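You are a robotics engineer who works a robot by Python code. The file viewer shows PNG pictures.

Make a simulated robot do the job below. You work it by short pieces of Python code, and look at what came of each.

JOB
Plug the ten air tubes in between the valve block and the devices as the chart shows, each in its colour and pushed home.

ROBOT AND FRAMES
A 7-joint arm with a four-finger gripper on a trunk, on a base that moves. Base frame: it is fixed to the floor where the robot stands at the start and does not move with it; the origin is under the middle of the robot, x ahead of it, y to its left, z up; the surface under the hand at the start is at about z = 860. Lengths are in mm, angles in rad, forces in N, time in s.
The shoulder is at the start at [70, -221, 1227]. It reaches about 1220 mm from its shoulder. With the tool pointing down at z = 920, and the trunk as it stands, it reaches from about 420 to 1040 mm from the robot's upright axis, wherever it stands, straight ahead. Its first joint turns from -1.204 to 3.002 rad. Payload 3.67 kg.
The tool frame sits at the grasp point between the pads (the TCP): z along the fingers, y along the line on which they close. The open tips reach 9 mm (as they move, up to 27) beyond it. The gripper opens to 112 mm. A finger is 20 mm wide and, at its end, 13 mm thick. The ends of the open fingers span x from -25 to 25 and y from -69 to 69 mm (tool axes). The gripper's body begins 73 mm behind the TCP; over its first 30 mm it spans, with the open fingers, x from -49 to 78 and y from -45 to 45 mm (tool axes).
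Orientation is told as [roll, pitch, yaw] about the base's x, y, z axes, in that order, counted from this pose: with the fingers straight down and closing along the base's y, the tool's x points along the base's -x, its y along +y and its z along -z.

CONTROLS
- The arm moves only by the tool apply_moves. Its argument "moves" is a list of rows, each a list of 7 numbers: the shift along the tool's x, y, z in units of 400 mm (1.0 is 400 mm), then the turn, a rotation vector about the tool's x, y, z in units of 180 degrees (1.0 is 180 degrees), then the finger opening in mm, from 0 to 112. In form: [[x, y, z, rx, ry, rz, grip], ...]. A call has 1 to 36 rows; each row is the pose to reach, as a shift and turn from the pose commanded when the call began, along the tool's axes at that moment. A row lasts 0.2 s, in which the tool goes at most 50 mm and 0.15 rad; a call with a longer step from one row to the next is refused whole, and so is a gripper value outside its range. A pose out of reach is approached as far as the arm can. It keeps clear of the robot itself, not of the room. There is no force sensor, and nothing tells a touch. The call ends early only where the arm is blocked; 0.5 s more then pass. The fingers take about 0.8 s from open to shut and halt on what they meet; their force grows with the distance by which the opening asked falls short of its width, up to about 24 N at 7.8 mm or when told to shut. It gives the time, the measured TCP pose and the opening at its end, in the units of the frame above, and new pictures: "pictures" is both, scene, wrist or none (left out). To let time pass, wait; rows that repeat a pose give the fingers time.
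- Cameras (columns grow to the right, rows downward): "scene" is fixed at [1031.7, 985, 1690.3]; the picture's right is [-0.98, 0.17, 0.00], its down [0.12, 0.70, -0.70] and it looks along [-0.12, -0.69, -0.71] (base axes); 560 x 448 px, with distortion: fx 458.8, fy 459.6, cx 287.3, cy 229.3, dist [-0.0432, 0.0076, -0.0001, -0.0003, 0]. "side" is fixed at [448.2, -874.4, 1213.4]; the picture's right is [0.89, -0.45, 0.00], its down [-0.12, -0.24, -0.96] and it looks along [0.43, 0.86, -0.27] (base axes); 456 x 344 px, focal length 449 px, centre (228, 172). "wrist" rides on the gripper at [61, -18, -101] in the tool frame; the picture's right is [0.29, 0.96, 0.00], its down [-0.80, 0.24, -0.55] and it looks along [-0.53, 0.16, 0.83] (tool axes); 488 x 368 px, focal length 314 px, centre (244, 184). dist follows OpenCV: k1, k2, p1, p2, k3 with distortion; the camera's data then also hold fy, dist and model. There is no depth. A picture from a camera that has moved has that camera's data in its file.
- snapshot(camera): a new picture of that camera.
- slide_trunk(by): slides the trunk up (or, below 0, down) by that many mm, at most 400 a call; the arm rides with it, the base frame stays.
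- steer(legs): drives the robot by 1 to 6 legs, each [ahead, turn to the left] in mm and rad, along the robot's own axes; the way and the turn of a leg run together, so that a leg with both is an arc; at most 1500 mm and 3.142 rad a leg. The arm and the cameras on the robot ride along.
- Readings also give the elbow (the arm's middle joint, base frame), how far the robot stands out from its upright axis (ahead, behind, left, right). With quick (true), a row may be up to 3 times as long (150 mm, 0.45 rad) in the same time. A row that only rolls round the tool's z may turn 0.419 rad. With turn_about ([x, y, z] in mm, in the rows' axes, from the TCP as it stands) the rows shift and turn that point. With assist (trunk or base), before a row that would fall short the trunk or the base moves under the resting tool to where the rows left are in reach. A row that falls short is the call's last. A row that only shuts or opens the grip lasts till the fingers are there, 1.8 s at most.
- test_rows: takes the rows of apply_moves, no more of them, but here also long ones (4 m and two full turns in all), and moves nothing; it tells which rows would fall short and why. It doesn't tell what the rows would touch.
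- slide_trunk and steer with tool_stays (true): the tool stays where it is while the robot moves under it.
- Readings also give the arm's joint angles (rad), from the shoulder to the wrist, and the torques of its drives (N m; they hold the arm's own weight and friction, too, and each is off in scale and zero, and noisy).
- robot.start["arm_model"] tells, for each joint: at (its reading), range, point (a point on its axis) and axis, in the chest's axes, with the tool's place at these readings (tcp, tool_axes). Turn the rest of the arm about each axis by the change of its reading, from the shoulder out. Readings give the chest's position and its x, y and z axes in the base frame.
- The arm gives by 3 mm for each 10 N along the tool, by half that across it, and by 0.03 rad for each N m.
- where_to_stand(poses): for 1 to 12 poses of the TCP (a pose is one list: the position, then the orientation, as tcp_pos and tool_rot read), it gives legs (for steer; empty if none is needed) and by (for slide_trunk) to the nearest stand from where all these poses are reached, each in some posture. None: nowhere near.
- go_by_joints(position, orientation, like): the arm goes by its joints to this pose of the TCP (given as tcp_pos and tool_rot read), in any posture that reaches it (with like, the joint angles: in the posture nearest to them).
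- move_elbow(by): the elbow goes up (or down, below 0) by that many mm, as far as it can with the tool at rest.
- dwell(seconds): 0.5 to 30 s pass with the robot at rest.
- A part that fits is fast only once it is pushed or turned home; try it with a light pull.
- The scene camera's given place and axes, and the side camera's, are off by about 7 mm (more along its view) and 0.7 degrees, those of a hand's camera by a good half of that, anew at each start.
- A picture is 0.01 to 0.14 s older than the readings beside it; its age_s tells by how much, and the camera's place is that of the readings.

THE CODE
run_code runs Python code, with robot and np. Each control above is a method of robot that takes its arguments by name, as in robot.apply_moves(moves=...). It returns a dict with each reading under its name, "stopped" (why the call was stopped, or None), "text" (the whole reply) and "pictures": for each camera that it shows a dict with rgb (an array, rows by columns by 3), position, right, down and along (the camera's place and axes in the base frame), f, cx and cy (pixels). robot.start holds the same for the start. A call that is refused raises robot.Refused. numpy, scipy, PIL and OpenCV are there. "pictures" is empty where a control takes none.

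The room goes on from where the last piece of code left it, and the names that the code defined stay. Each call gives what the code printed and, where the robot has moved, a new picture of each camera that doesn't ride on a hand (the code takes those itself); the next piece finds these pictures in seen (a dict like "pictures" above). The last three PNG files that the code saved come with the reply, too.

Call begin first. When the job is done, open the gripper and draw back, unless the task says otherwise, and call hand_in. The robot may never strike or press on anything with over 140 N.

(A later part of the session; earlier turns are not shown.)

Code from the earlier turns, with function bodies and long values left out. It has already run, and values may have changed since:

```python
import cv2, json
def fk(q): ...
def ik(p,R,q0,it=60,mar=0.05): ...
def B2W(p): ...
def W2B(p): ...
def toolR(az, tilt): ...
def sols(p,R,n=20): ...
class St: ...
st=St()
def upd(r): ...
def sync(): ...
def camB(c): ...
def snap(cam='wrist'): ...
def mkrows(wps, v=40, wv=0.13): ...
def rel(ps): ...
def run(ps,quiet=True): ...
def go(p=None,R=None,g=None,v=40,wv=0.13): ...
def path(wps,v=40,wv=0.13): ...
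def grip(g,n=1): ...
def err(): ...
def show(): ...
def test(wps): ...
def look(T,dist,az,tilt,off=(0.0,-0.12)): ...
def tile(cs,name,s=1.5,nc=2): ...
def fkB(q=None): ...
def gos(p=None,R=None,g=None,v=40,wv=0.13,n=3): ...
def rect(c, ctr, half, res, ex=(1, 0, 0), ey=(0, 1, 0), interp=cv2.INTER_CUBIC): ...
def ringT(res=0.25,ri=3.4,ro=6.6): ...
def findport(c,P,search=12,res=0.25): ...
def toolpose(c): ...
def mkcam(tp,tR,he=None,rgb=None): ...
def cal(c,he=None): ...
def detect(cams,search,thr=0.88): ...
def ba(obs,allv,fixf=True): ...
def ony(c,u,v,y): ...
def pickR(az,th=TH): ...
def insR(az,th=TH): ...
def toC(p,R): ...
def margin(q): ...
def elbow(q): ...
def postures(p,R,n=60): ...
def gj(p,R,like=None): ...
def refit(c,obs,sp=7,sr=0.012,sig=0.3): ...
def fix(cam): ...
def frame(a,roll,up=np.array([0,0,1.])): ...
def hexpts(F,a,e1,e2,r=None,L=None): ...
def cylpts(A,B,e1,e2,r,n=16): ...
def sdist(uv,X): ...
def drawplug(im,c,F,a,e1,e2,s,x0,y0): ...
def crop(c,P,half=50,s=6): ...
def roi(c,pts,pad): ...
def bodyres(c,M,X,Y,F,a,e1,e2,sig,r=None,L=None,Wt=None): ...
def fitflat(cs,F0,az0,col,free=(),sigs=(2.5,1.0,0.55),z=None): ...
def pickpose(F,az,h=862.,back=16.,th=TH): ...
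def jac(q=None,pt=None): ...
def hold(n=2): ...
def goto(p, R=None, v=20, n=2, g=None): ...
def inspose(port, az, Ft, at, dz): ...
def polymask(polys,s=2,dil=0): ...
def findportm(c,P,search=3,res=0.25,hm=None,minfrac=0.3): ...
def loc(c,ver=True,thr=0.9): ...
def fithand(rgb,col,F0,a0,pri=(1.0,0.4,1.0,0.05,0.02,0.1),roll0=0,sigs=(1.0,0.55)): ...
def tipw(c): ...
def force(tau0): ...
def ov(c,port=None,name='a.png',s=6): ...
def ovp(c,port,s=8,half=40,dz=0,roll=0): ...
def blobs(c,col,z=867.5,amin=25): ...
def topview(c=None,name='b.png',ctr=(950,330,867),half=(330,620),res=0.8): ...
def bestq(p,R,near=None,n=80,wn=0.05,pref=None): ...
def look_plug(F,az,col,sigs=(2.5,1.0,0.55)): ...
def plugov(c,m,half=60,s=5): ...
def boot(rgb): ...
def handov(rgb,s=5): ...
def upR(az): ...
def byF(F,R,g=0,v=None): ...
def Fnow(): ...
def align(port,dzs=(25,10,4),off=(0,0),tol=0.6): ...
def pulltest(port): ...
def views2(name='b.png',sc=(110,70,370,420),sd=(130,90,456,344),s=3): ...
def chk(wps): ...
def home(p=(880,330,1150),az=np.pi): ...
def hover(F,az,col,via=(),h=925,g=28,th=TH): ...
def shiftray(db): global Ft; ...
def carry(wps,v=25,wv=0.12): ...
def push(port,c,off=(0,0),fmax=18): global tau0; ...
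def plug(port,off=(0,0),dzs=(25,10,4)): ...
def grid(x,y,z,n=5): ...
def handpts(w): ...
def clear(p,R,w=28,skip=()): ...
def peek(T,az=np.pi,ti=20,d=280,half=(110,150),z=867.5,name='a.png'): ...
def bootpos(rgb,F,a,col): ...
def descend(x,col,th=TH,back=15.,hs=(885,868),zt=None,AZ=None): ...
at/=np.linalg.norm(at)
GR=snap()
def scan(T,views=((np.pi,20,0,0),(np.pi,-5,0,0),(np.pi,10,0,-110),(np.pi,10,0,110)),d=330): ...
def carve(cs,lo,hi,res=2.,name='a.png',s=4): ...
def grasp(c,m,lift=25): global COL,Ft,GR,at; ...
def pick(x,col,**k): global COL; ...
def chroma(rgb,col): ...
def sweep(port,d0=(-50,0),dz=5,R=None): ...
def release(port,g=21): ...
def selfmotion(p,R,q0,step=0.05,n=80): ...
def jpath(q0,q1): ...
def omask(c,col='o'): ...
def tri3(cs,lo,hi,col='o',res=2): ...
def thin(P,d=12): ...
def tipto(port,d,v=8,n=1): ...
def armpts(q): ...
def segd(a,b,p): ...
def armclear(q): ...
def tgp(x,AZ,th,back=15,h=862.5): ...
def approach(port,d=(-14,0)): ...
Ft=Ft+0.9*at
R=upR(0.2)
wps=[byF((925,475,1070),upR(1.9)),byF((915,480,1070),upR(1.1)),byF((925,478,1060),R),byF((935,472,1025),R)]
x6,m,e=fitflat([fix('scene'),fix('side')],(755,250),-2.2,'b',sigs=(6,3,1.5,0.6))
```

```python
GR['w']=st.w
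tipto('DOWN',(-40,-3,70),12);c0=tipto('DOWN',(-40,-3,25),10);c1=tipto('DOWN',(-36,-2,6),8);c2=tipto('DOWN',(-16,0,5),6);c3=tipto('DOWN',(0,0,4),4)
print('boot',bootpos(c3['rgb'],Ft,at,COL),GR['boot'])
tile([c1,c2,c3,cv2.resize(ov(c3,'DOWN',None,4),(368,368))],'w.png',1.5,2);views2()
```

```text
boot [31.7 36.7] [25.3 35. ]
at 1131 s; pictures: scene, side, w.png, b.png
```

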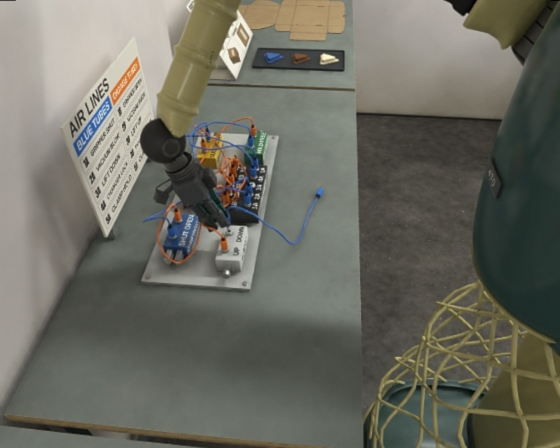

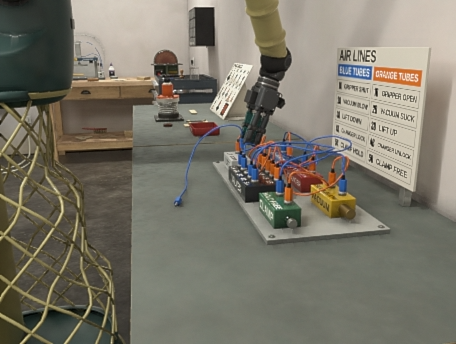

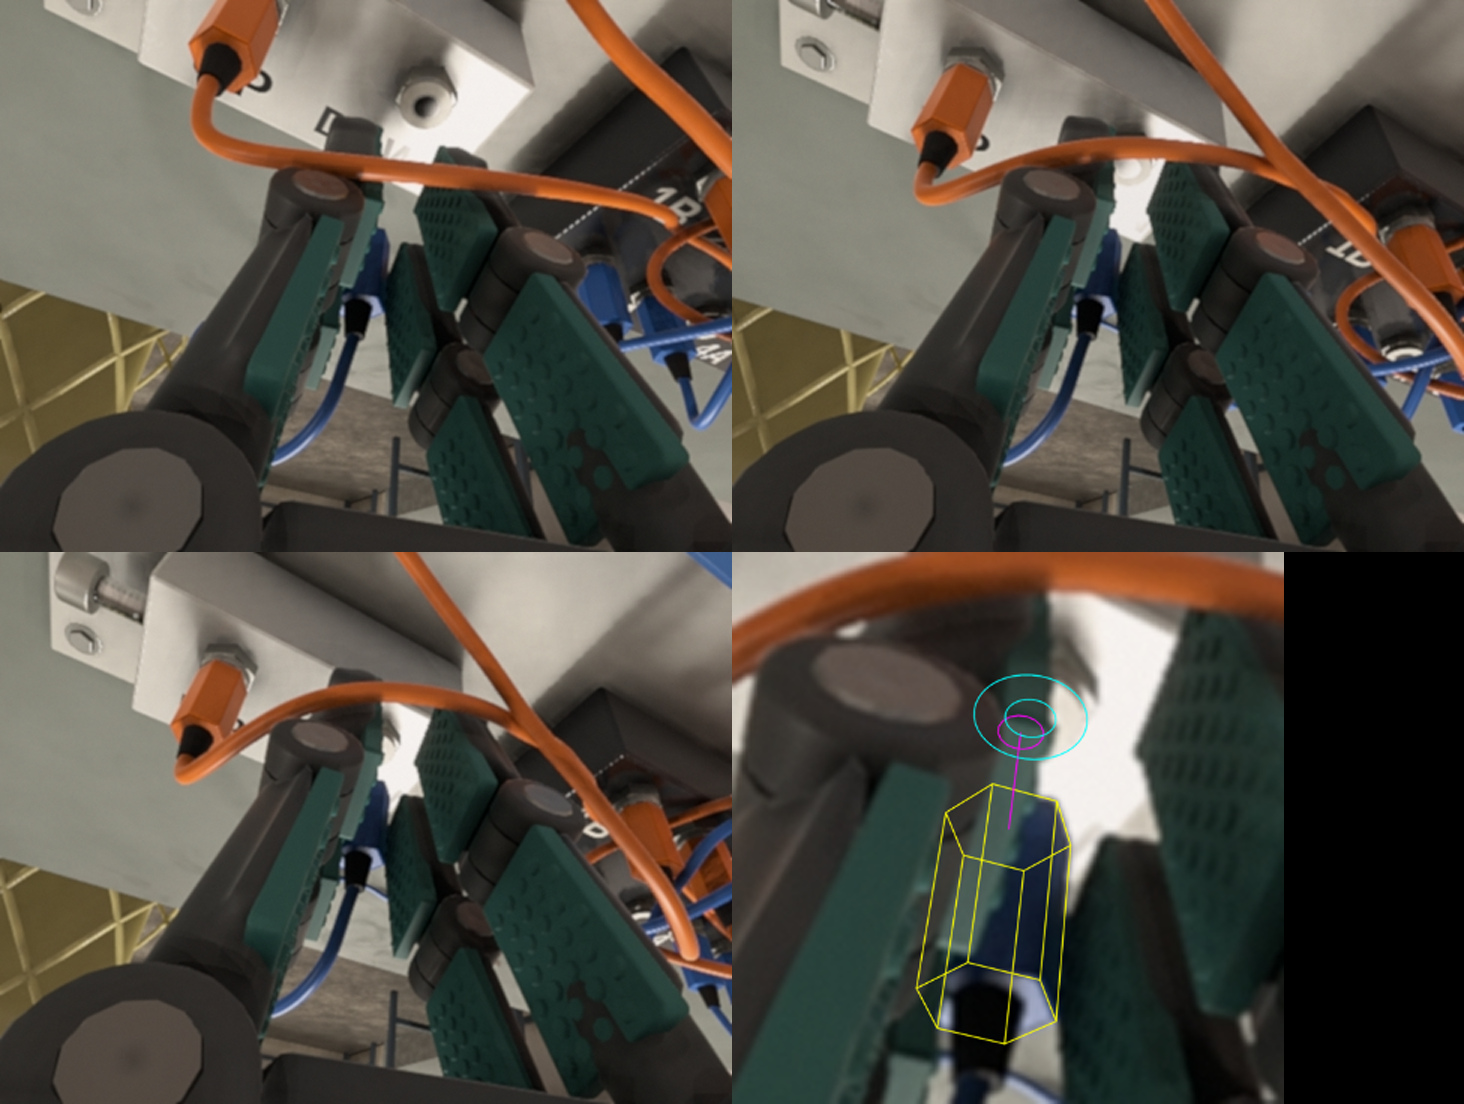

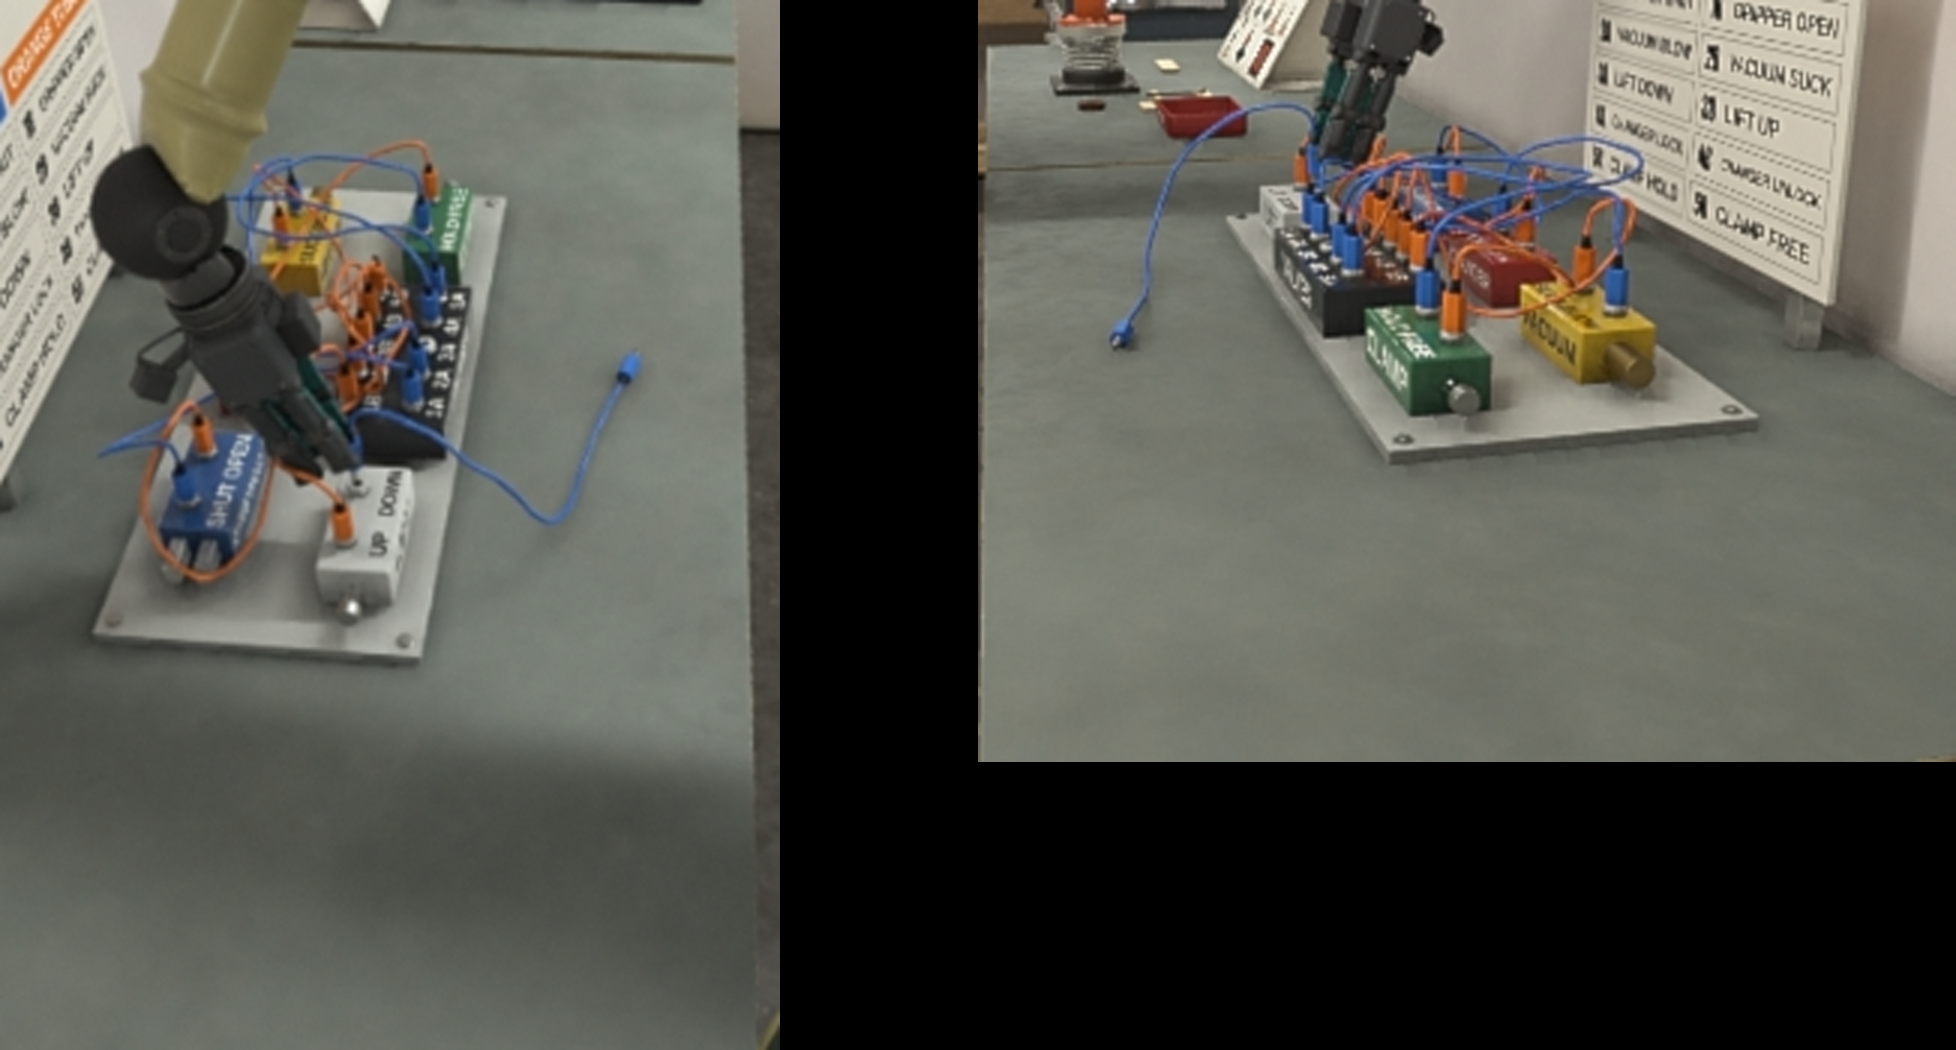

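```python
ok=plug('DOWN',dzs=(3.5,));print(ok)
if ok: go(st.P+[8,0,40],v=12);go(st.P+[0,0,90],v=25)
views2()
```

```text
aligned [-1.    0.17  2.77] ports seen 1 axis [ 0. -0. -1.]
  push 1.8:1 -1.0:1 -2.5:3 -3.0:4 -5.2:4 -6.9:6 -9.9:4 -10.9:5 -11.9:8 -11.6:12 -13.1:14 -16.1:12 -16.5:12 end [ -0.03  -0.57 -16.48] [-3.8  -1.93 12.3 ]
  pull -16.4:9 -17.0:0 -17.1:-3 -16.8:-8 end [  0.17  -0.48 -16.8 ] HOLDS
True
at 1150 s; pictures: scene, side, a.png, b.png
```

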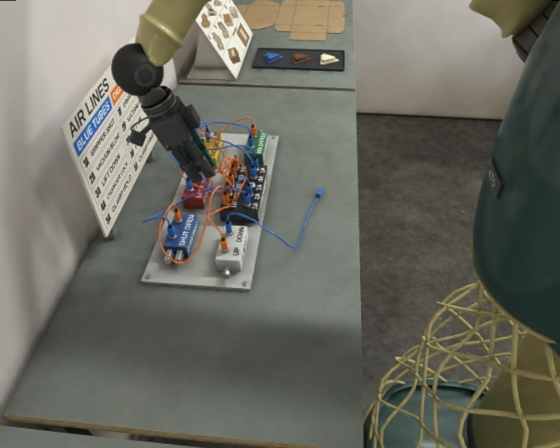

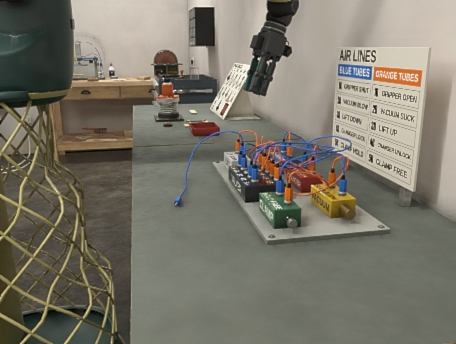

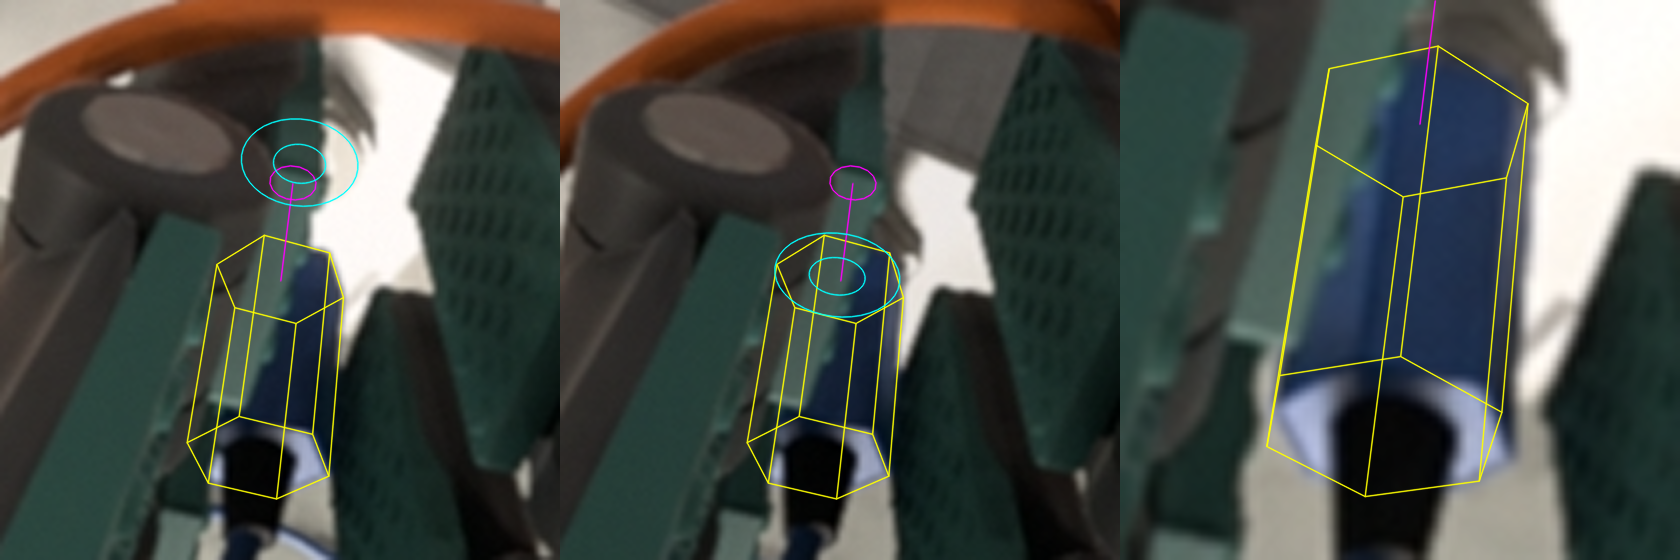

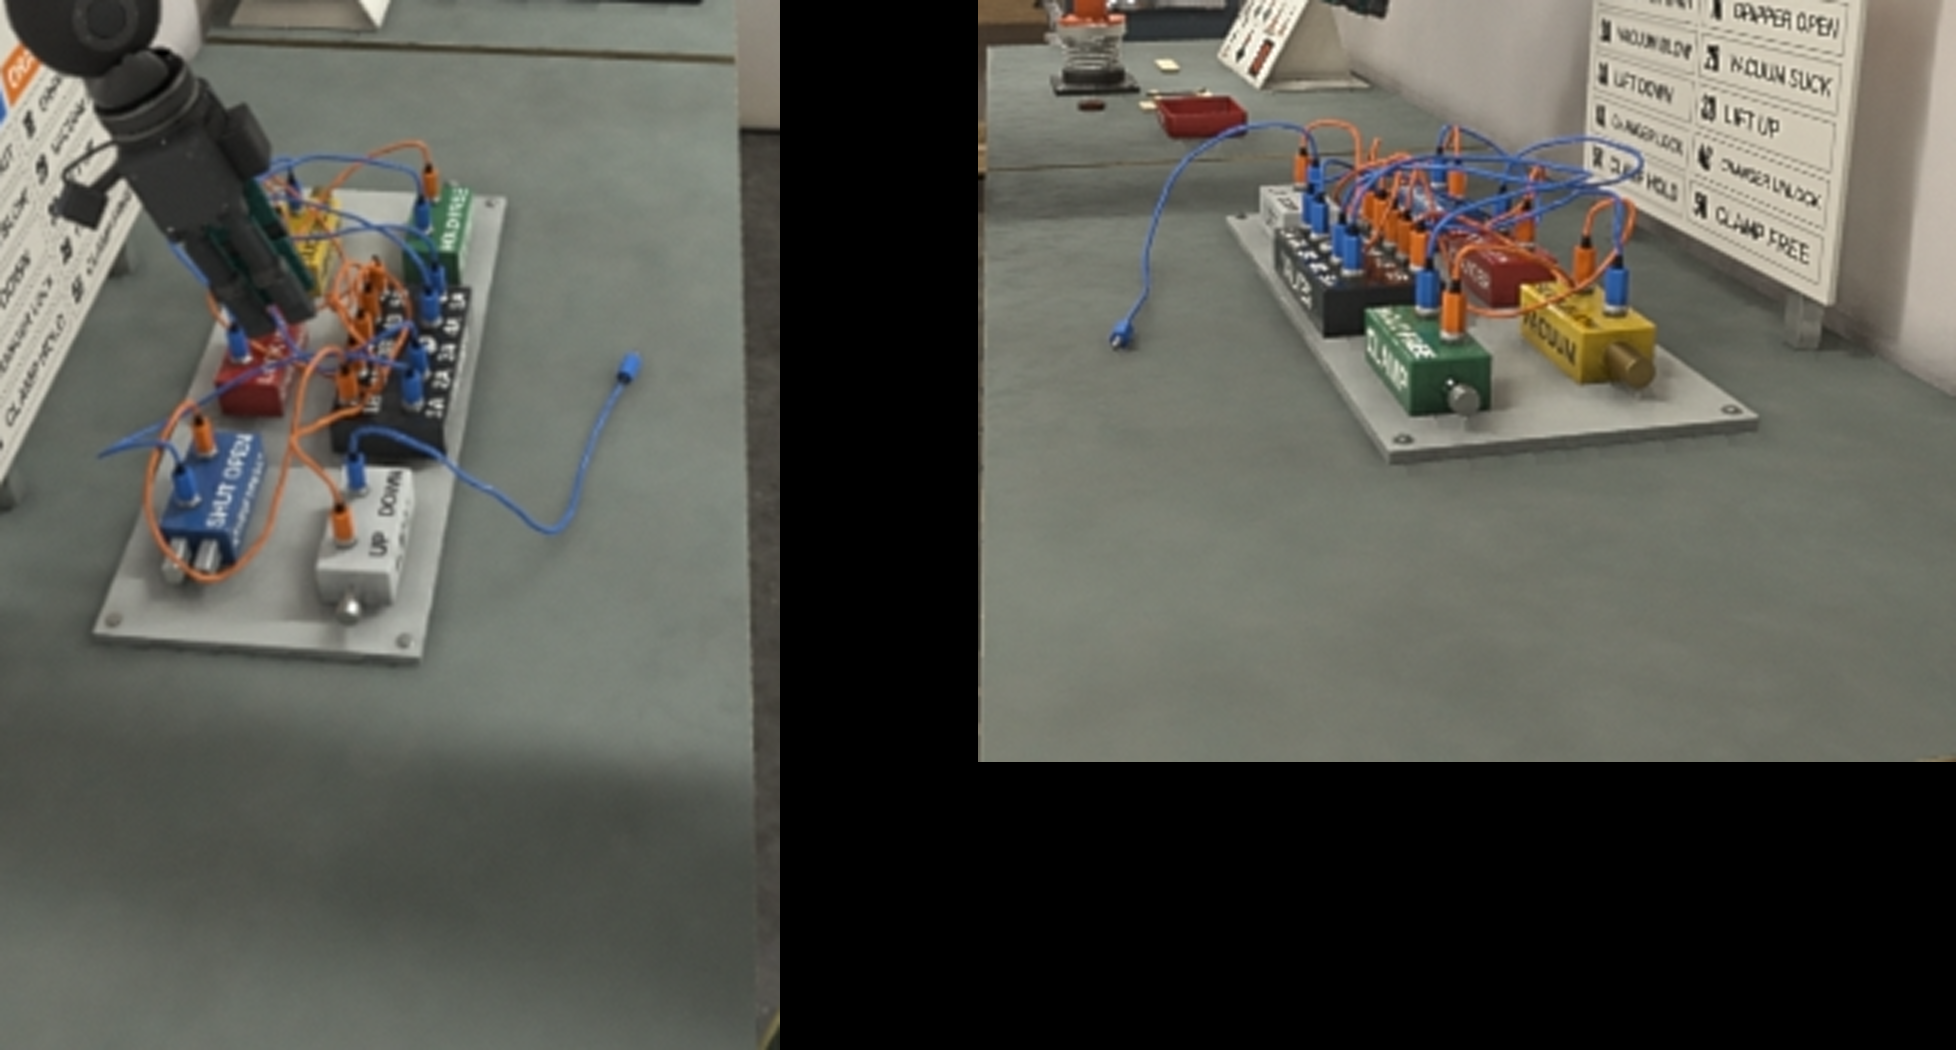

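```python
wps=[((940,440,1150),toolR(1.0,-0.1),28),((910,380,1150),toolR(2.1,0),28),((880,330,1150),toolR(np.pi,0),28)]
if chk(wps): path(wps,v=30)
home((880,330,1150));show()
x6,m,e=fitflat([fix('scene'),fix('side')],(742,248),-1.9,'b',sigs=(6,3,1.5,0.6));print(x6[:3],e)
p,R_=pickpose(x6[:2],x6[2],862.5,15);print(clear(p,R_,28))
for q in postures(p,R_)[:5]: print('  ',q.round(2),'margin %.2f'%margin(q).min(),elbow(q).round(),armclear(q))
ph,Rh=pickpose(x6[:2],x6[2],935,15)
print(chk([((790,290,1100),toolR(3.9,0.5),28),(ph,Rh,28),(p,R_,28)]))
```

```text
t 1161.2 p [ 879.79  331.27 1155.3 ] err [-0.21  1.27  5.3 ] [ 3.  -2.   1.8] w 27.7 q [ 2.58  0.16 -0.2   2.19 -0.06 -0.38 -0.2 ]
[741.35 247.11  -1.85] 0.12323721347853545
[('valve', 62.0), ('plate', 63.9), ('lift', 72.3)]
   [ 1.73  0.07  0.08  1.98 -1.43 -1.26  0.28] margin 0.47 [ 888.  430. 1442.] (array([806., 476., 970.]), [('1A', 140), ('DOWN', 144), ('2A', 151)])
   [ 1.69  0.3   0.26  1.98 -1.58 -1.51  0.3 ] margin 0.49 [ 870.  318. 1420.] (array([806., 476., 970.]), [('1A', 140), ('DOWN', 144), ('2A', 151)])
   [ 1.74 -0.09 -0.04  1.98 -1.31 -1.09  0.24] margin 0.31 [ 886.  510. 1444.] (array([806., 476., 970.]), [('1A', 140), ('DOWN', 144), ('2A', 151)])
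   [ 1.73 -0.13 -0.07  1.98 -1.28 -1.05  0.23] margin 0.27 [ 884.  530. 1442.] (array([806., 476., 970.]), [('1A', 140), ('DOWN', 144), ('2A', 151)])
   [ 1.7   0.26  0.22  1.98  1.6   1.46 -2.85] margin 0.15 [ 875.  340. 1427.] (array([806., 476., 970.]), [('1A', 140), ('DOWN', 144), ('2A', 151)])
True
at 1161 s; pictures: scene, side
```

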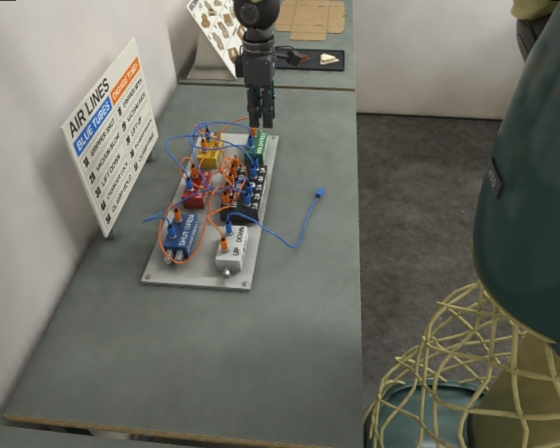

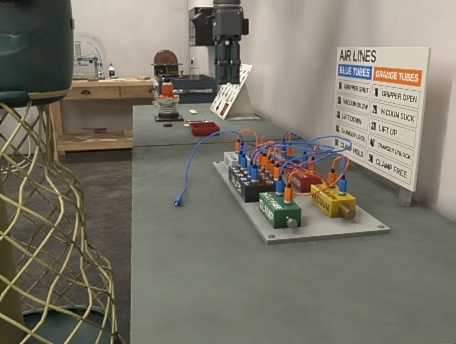

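```python
az=x6[2]
x=hover(x6[:2],az,'b',via=[((790,290,1100),toolR(3.9,0.5))],h=930,g=28)
print(armclear(st.q));views2()
```

```text
t 1165.8 p [750.08 276.33 967.7 ] err [0.69 0.87 5.83] [ 2.35 -1.74  3.03] w 27.7 q [ 1.84 -0.41 -0.26  2.11 -1.04 -0.78  0.05]
  elbow [ 842.03  661.75 1487.34]
  hover fit [741.42 245.62  -1.85] e 0.12
(array([ 805.,  476., 1045.]), [('1A', 152), ('2A', 157), ('DOWN', 170)])
at 1166 s; pictures: scene, side, w.png, b.png
```

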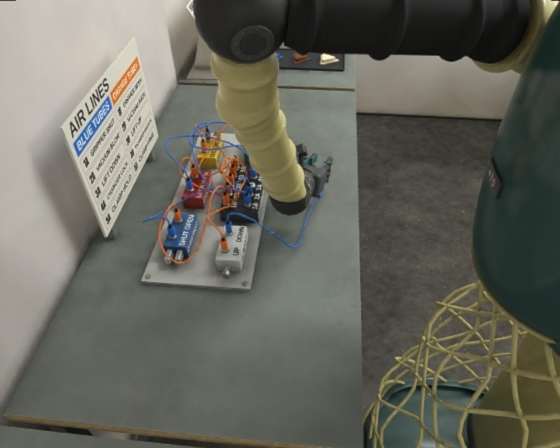

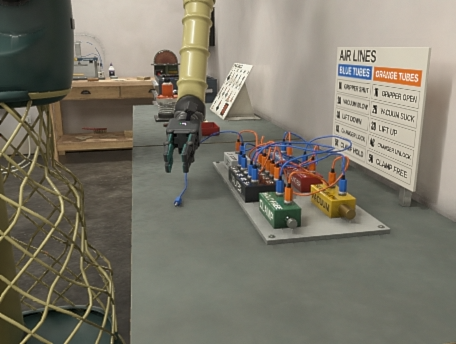

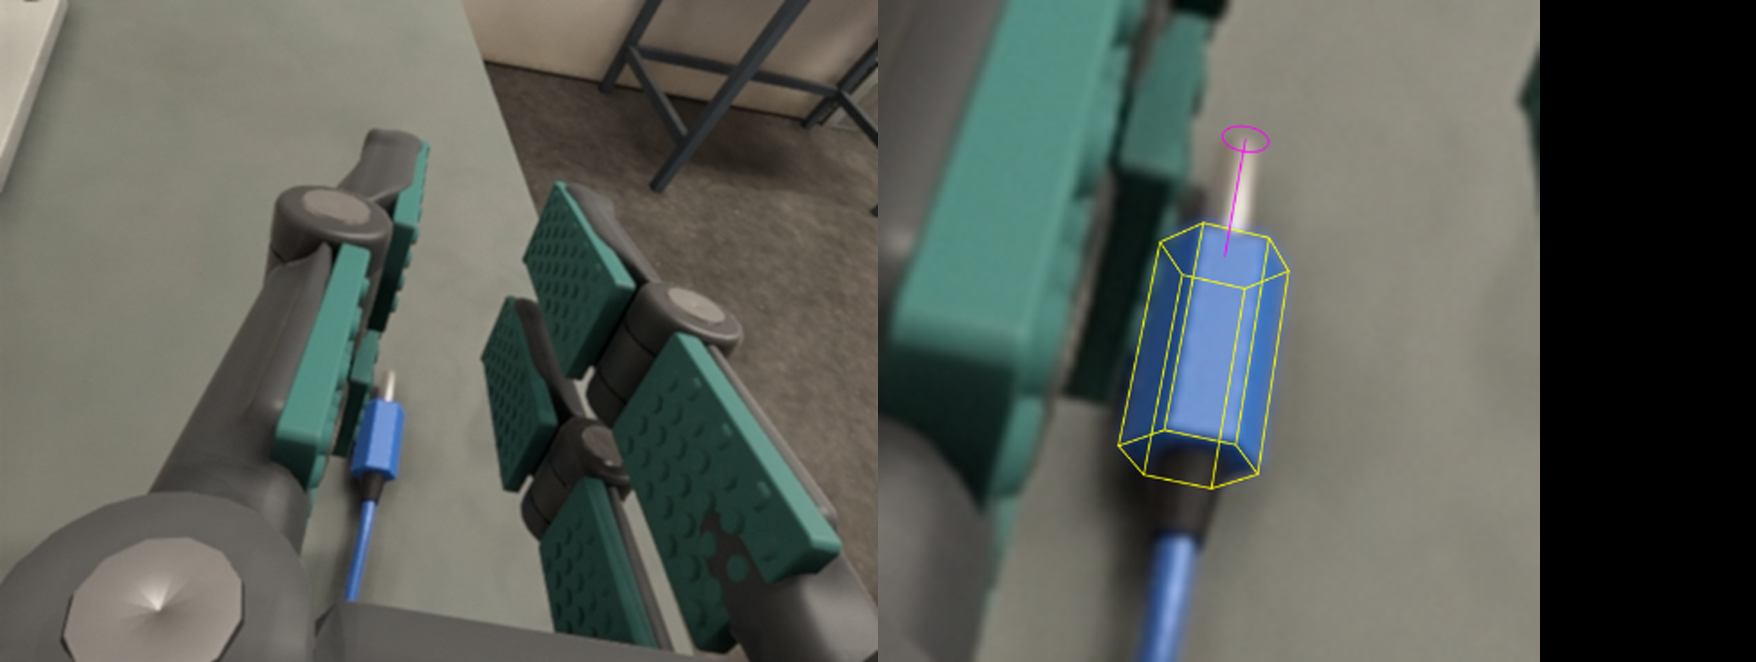

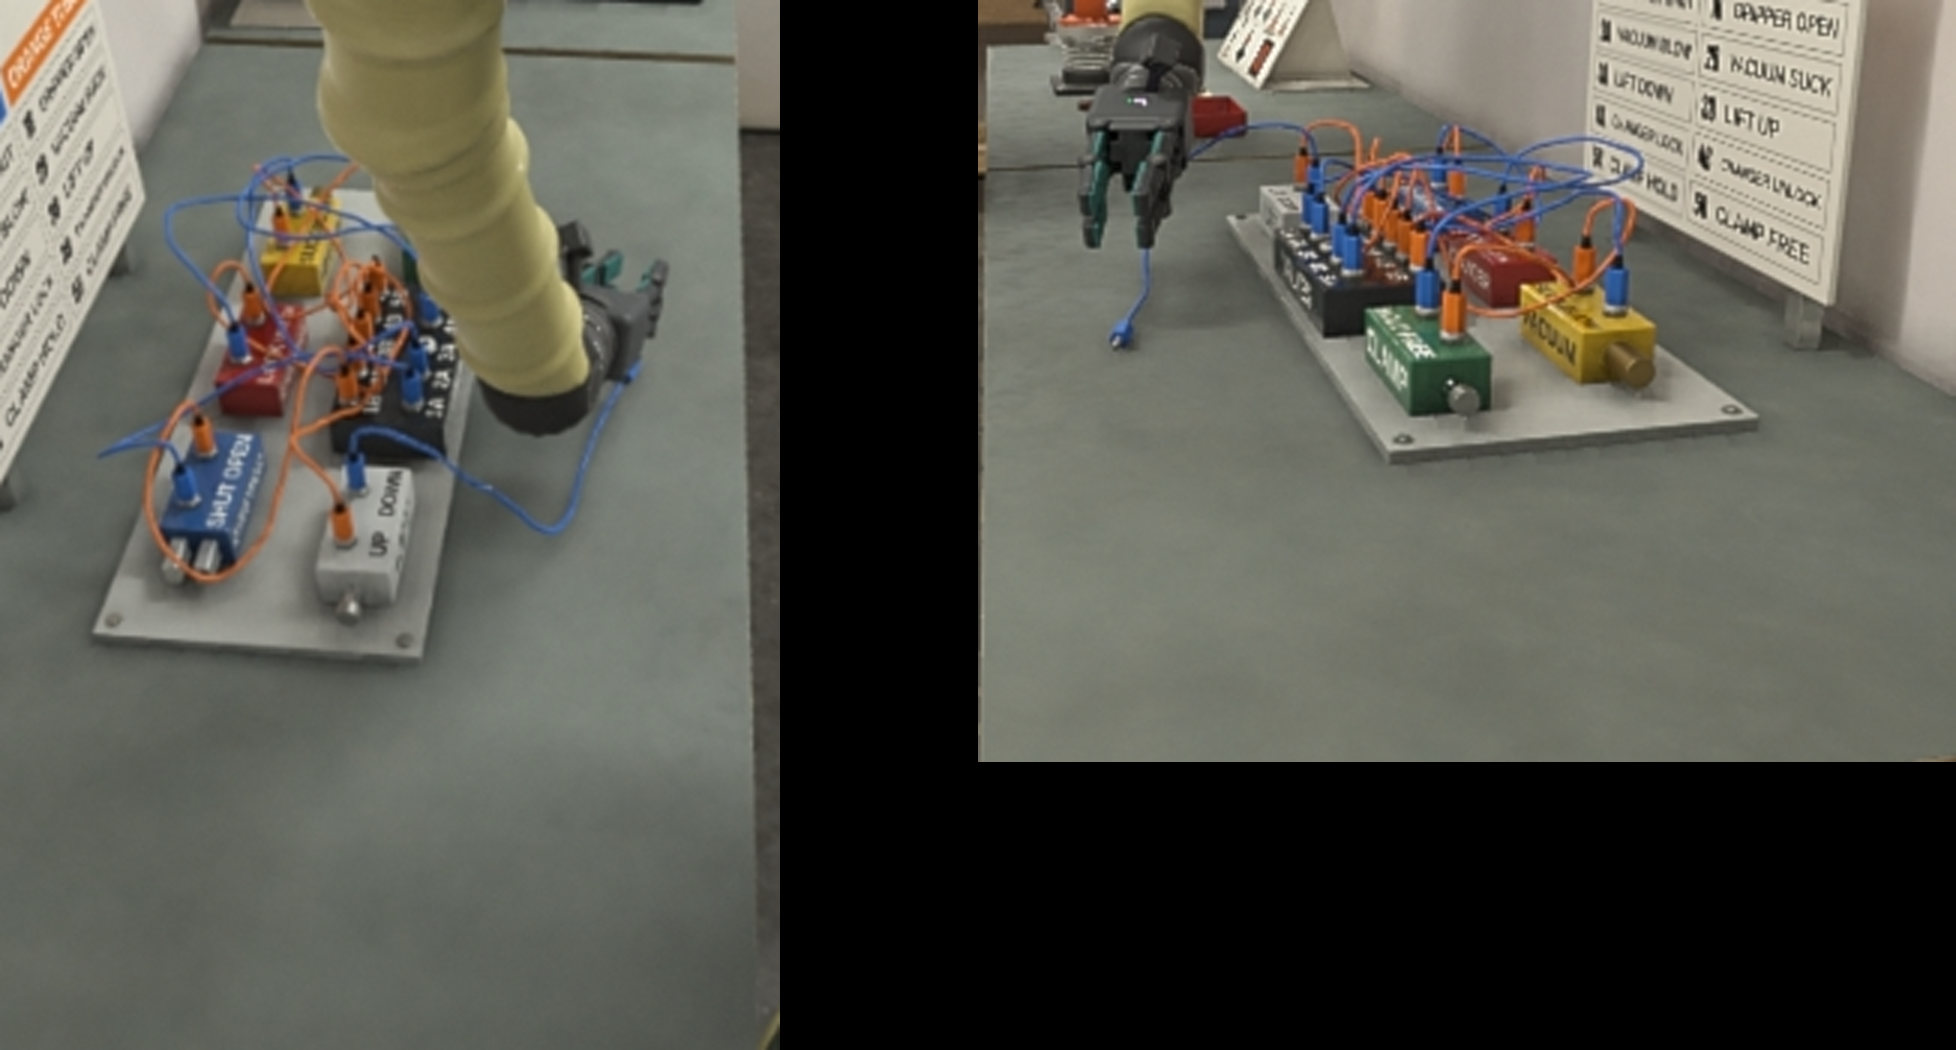

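```python
st.P=st.P+[0,0,5.3]
ok=pick(x,'b',hs=(895,878,868));print(ok)
if ok:
    R=upR(np.pi)
    wps=[byF((760,240,1000),toolR(4.3,0.85)),byF((830,250,1140),toolR(3.8,0.15)),byF((930,310,1200),R),byF((912,297,1060),R)]
    print(carry(wps,v=22))
```

```text
clearance [('valve', 61.6), ('plate', 63.8), ('lift', 71.9)]
  h 895 [741.16 243.65  -1.84] e 0.12 in tool [-43.34  -0.9   47.3 ]
  h 878 [740.46 244.04  -1.85] e 0.11 in tool [-30.66   1.1   42.73]
  h 868 [741.75 245.14  -1.84] e 0.10 in tool [-20.51  -0.5   37.81]
  low K 862.3/862.4 [740.92 245.41  -1.84] e 0.09 in tool [-14.86  -0.66  37.37] dt [-0.06  0.03]
  Ft [-14.86   0.    37.37] [ 0.34 -0.01  0.94] width 15.8 boot before/after [25.7 35.4] [25.5 35.4]
True
t 1178.8 p [ 885.83  296.64 1090.4 ] err [ 0.57 -0.36  0.36] [-2.82  5.81 -2.22] w 15.8 q [ 2.46  0.2  -0.3   2.29 -0.69  0.23  0.36]
  elbow [ 715.76  349.61 1767.76]
  loc 3A(1.0,-1.0|1.0) corr [-0.82  0.93 -0.21] res 0.03
True
at 1179 s; pictures: scene, side, a.png, w.png, b.png
```

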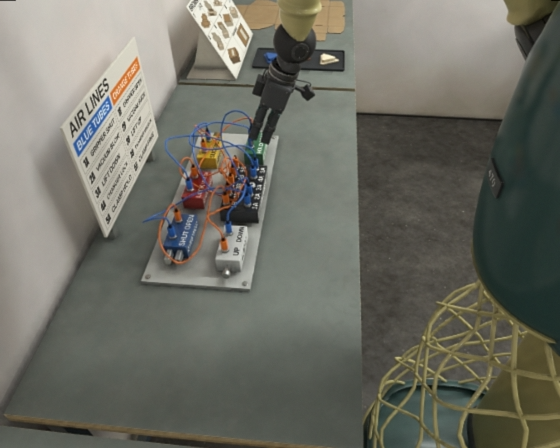

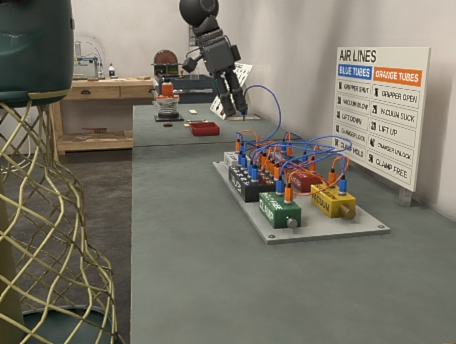

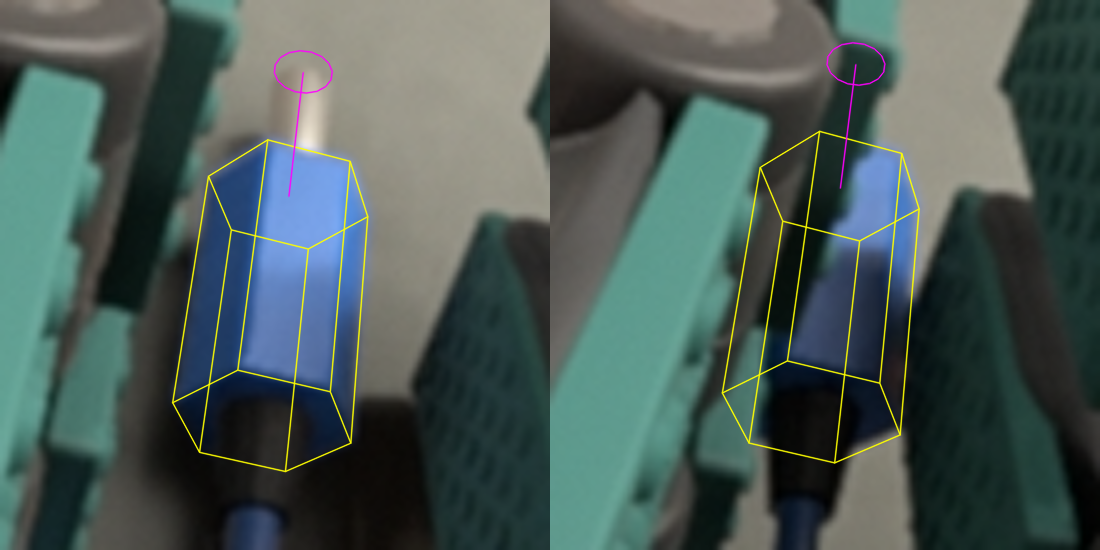

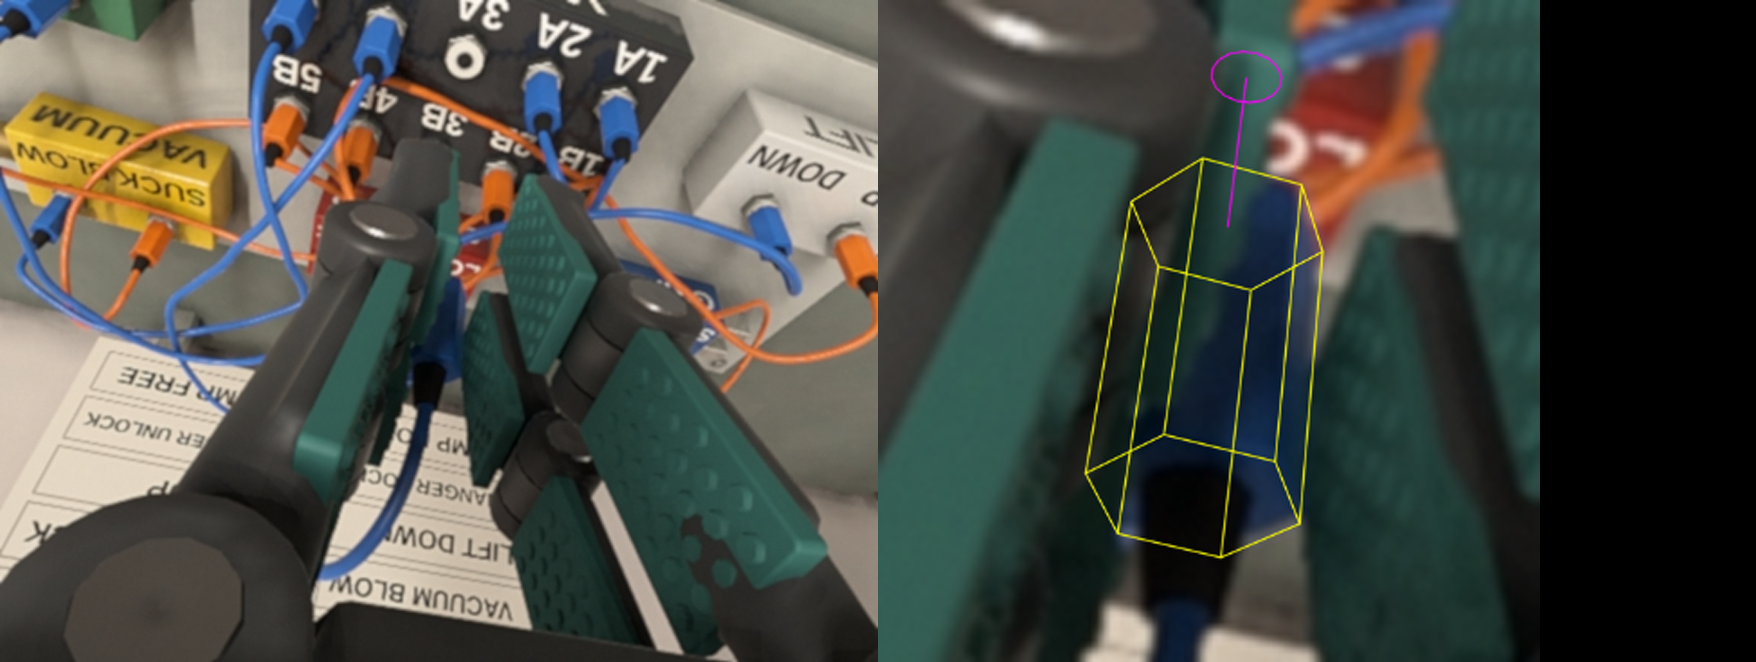

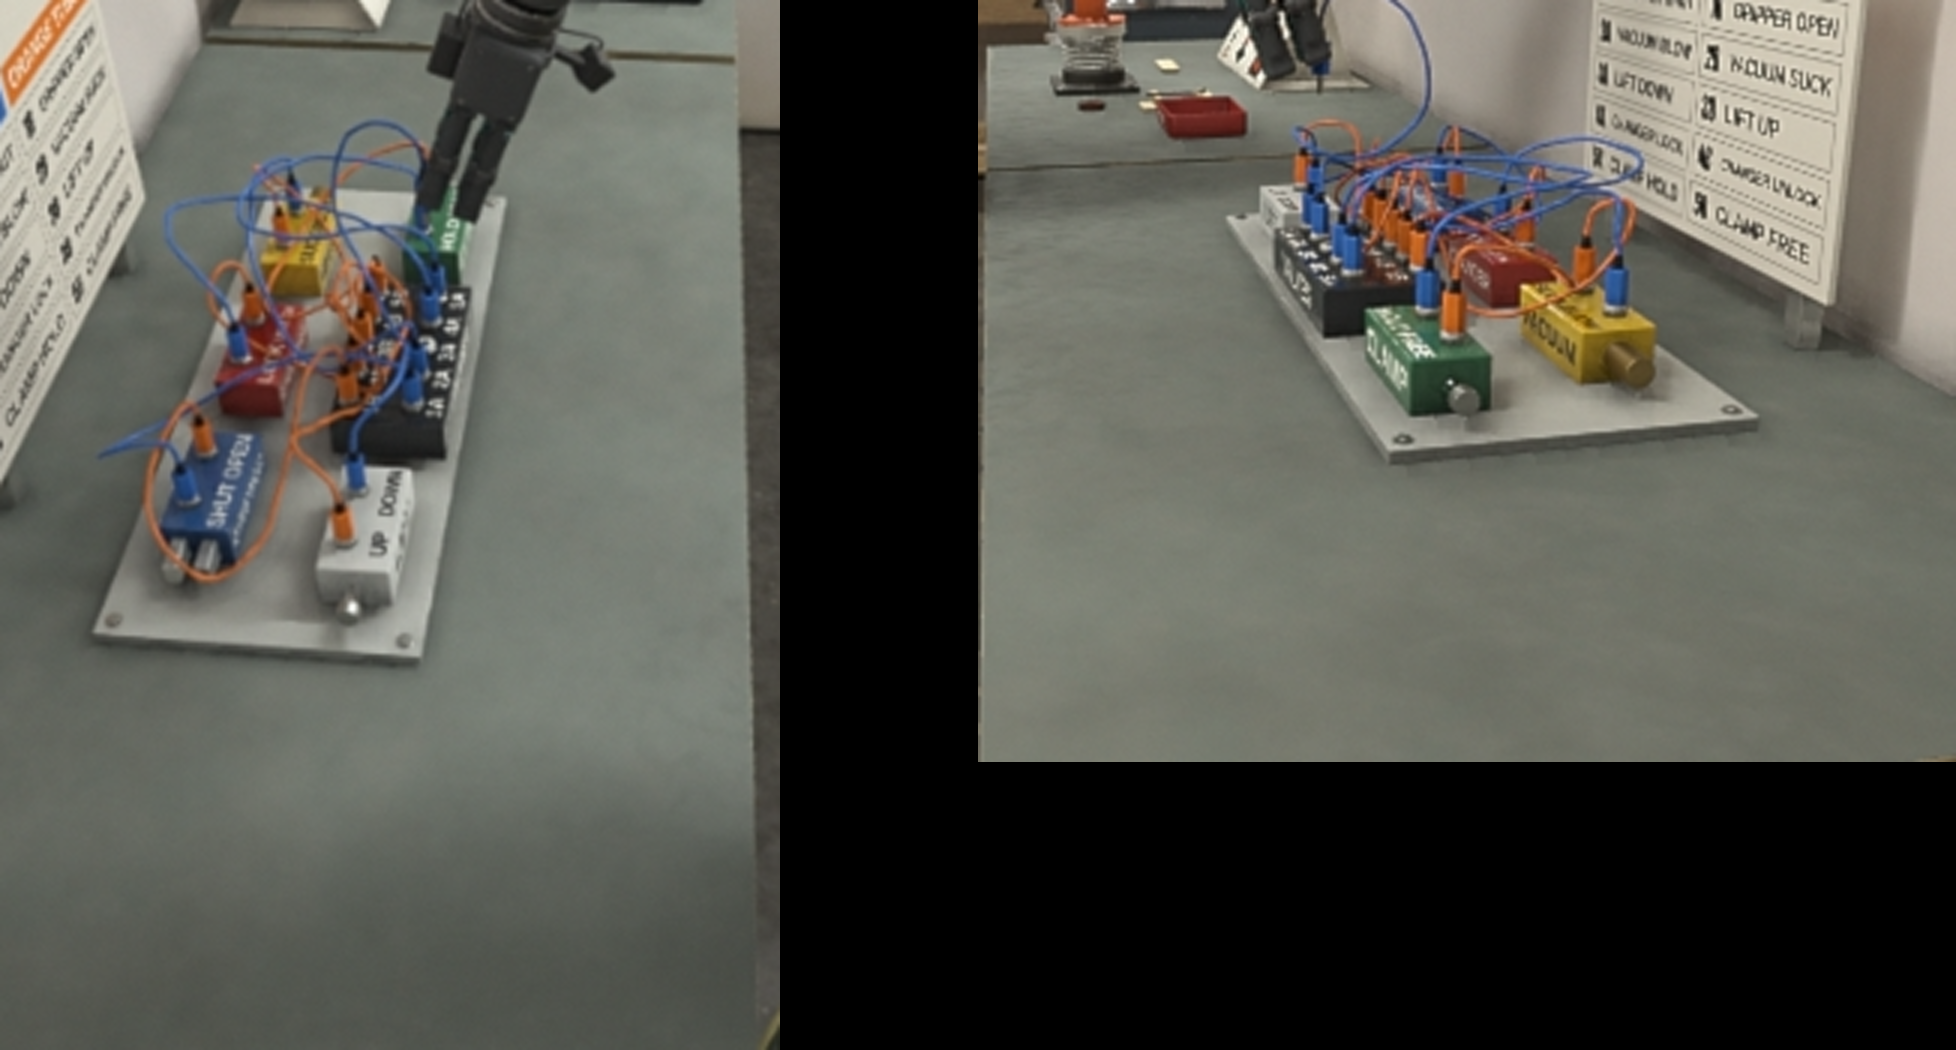

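```python
Ft=Ft+0.3*at;GR['w']=st.w
approach('3A',(-20,0))
```

```text
boot [26.3 35.9] [25.5 35.4]
at 1184 s; pictures: scene, side, w.png, b.png
```

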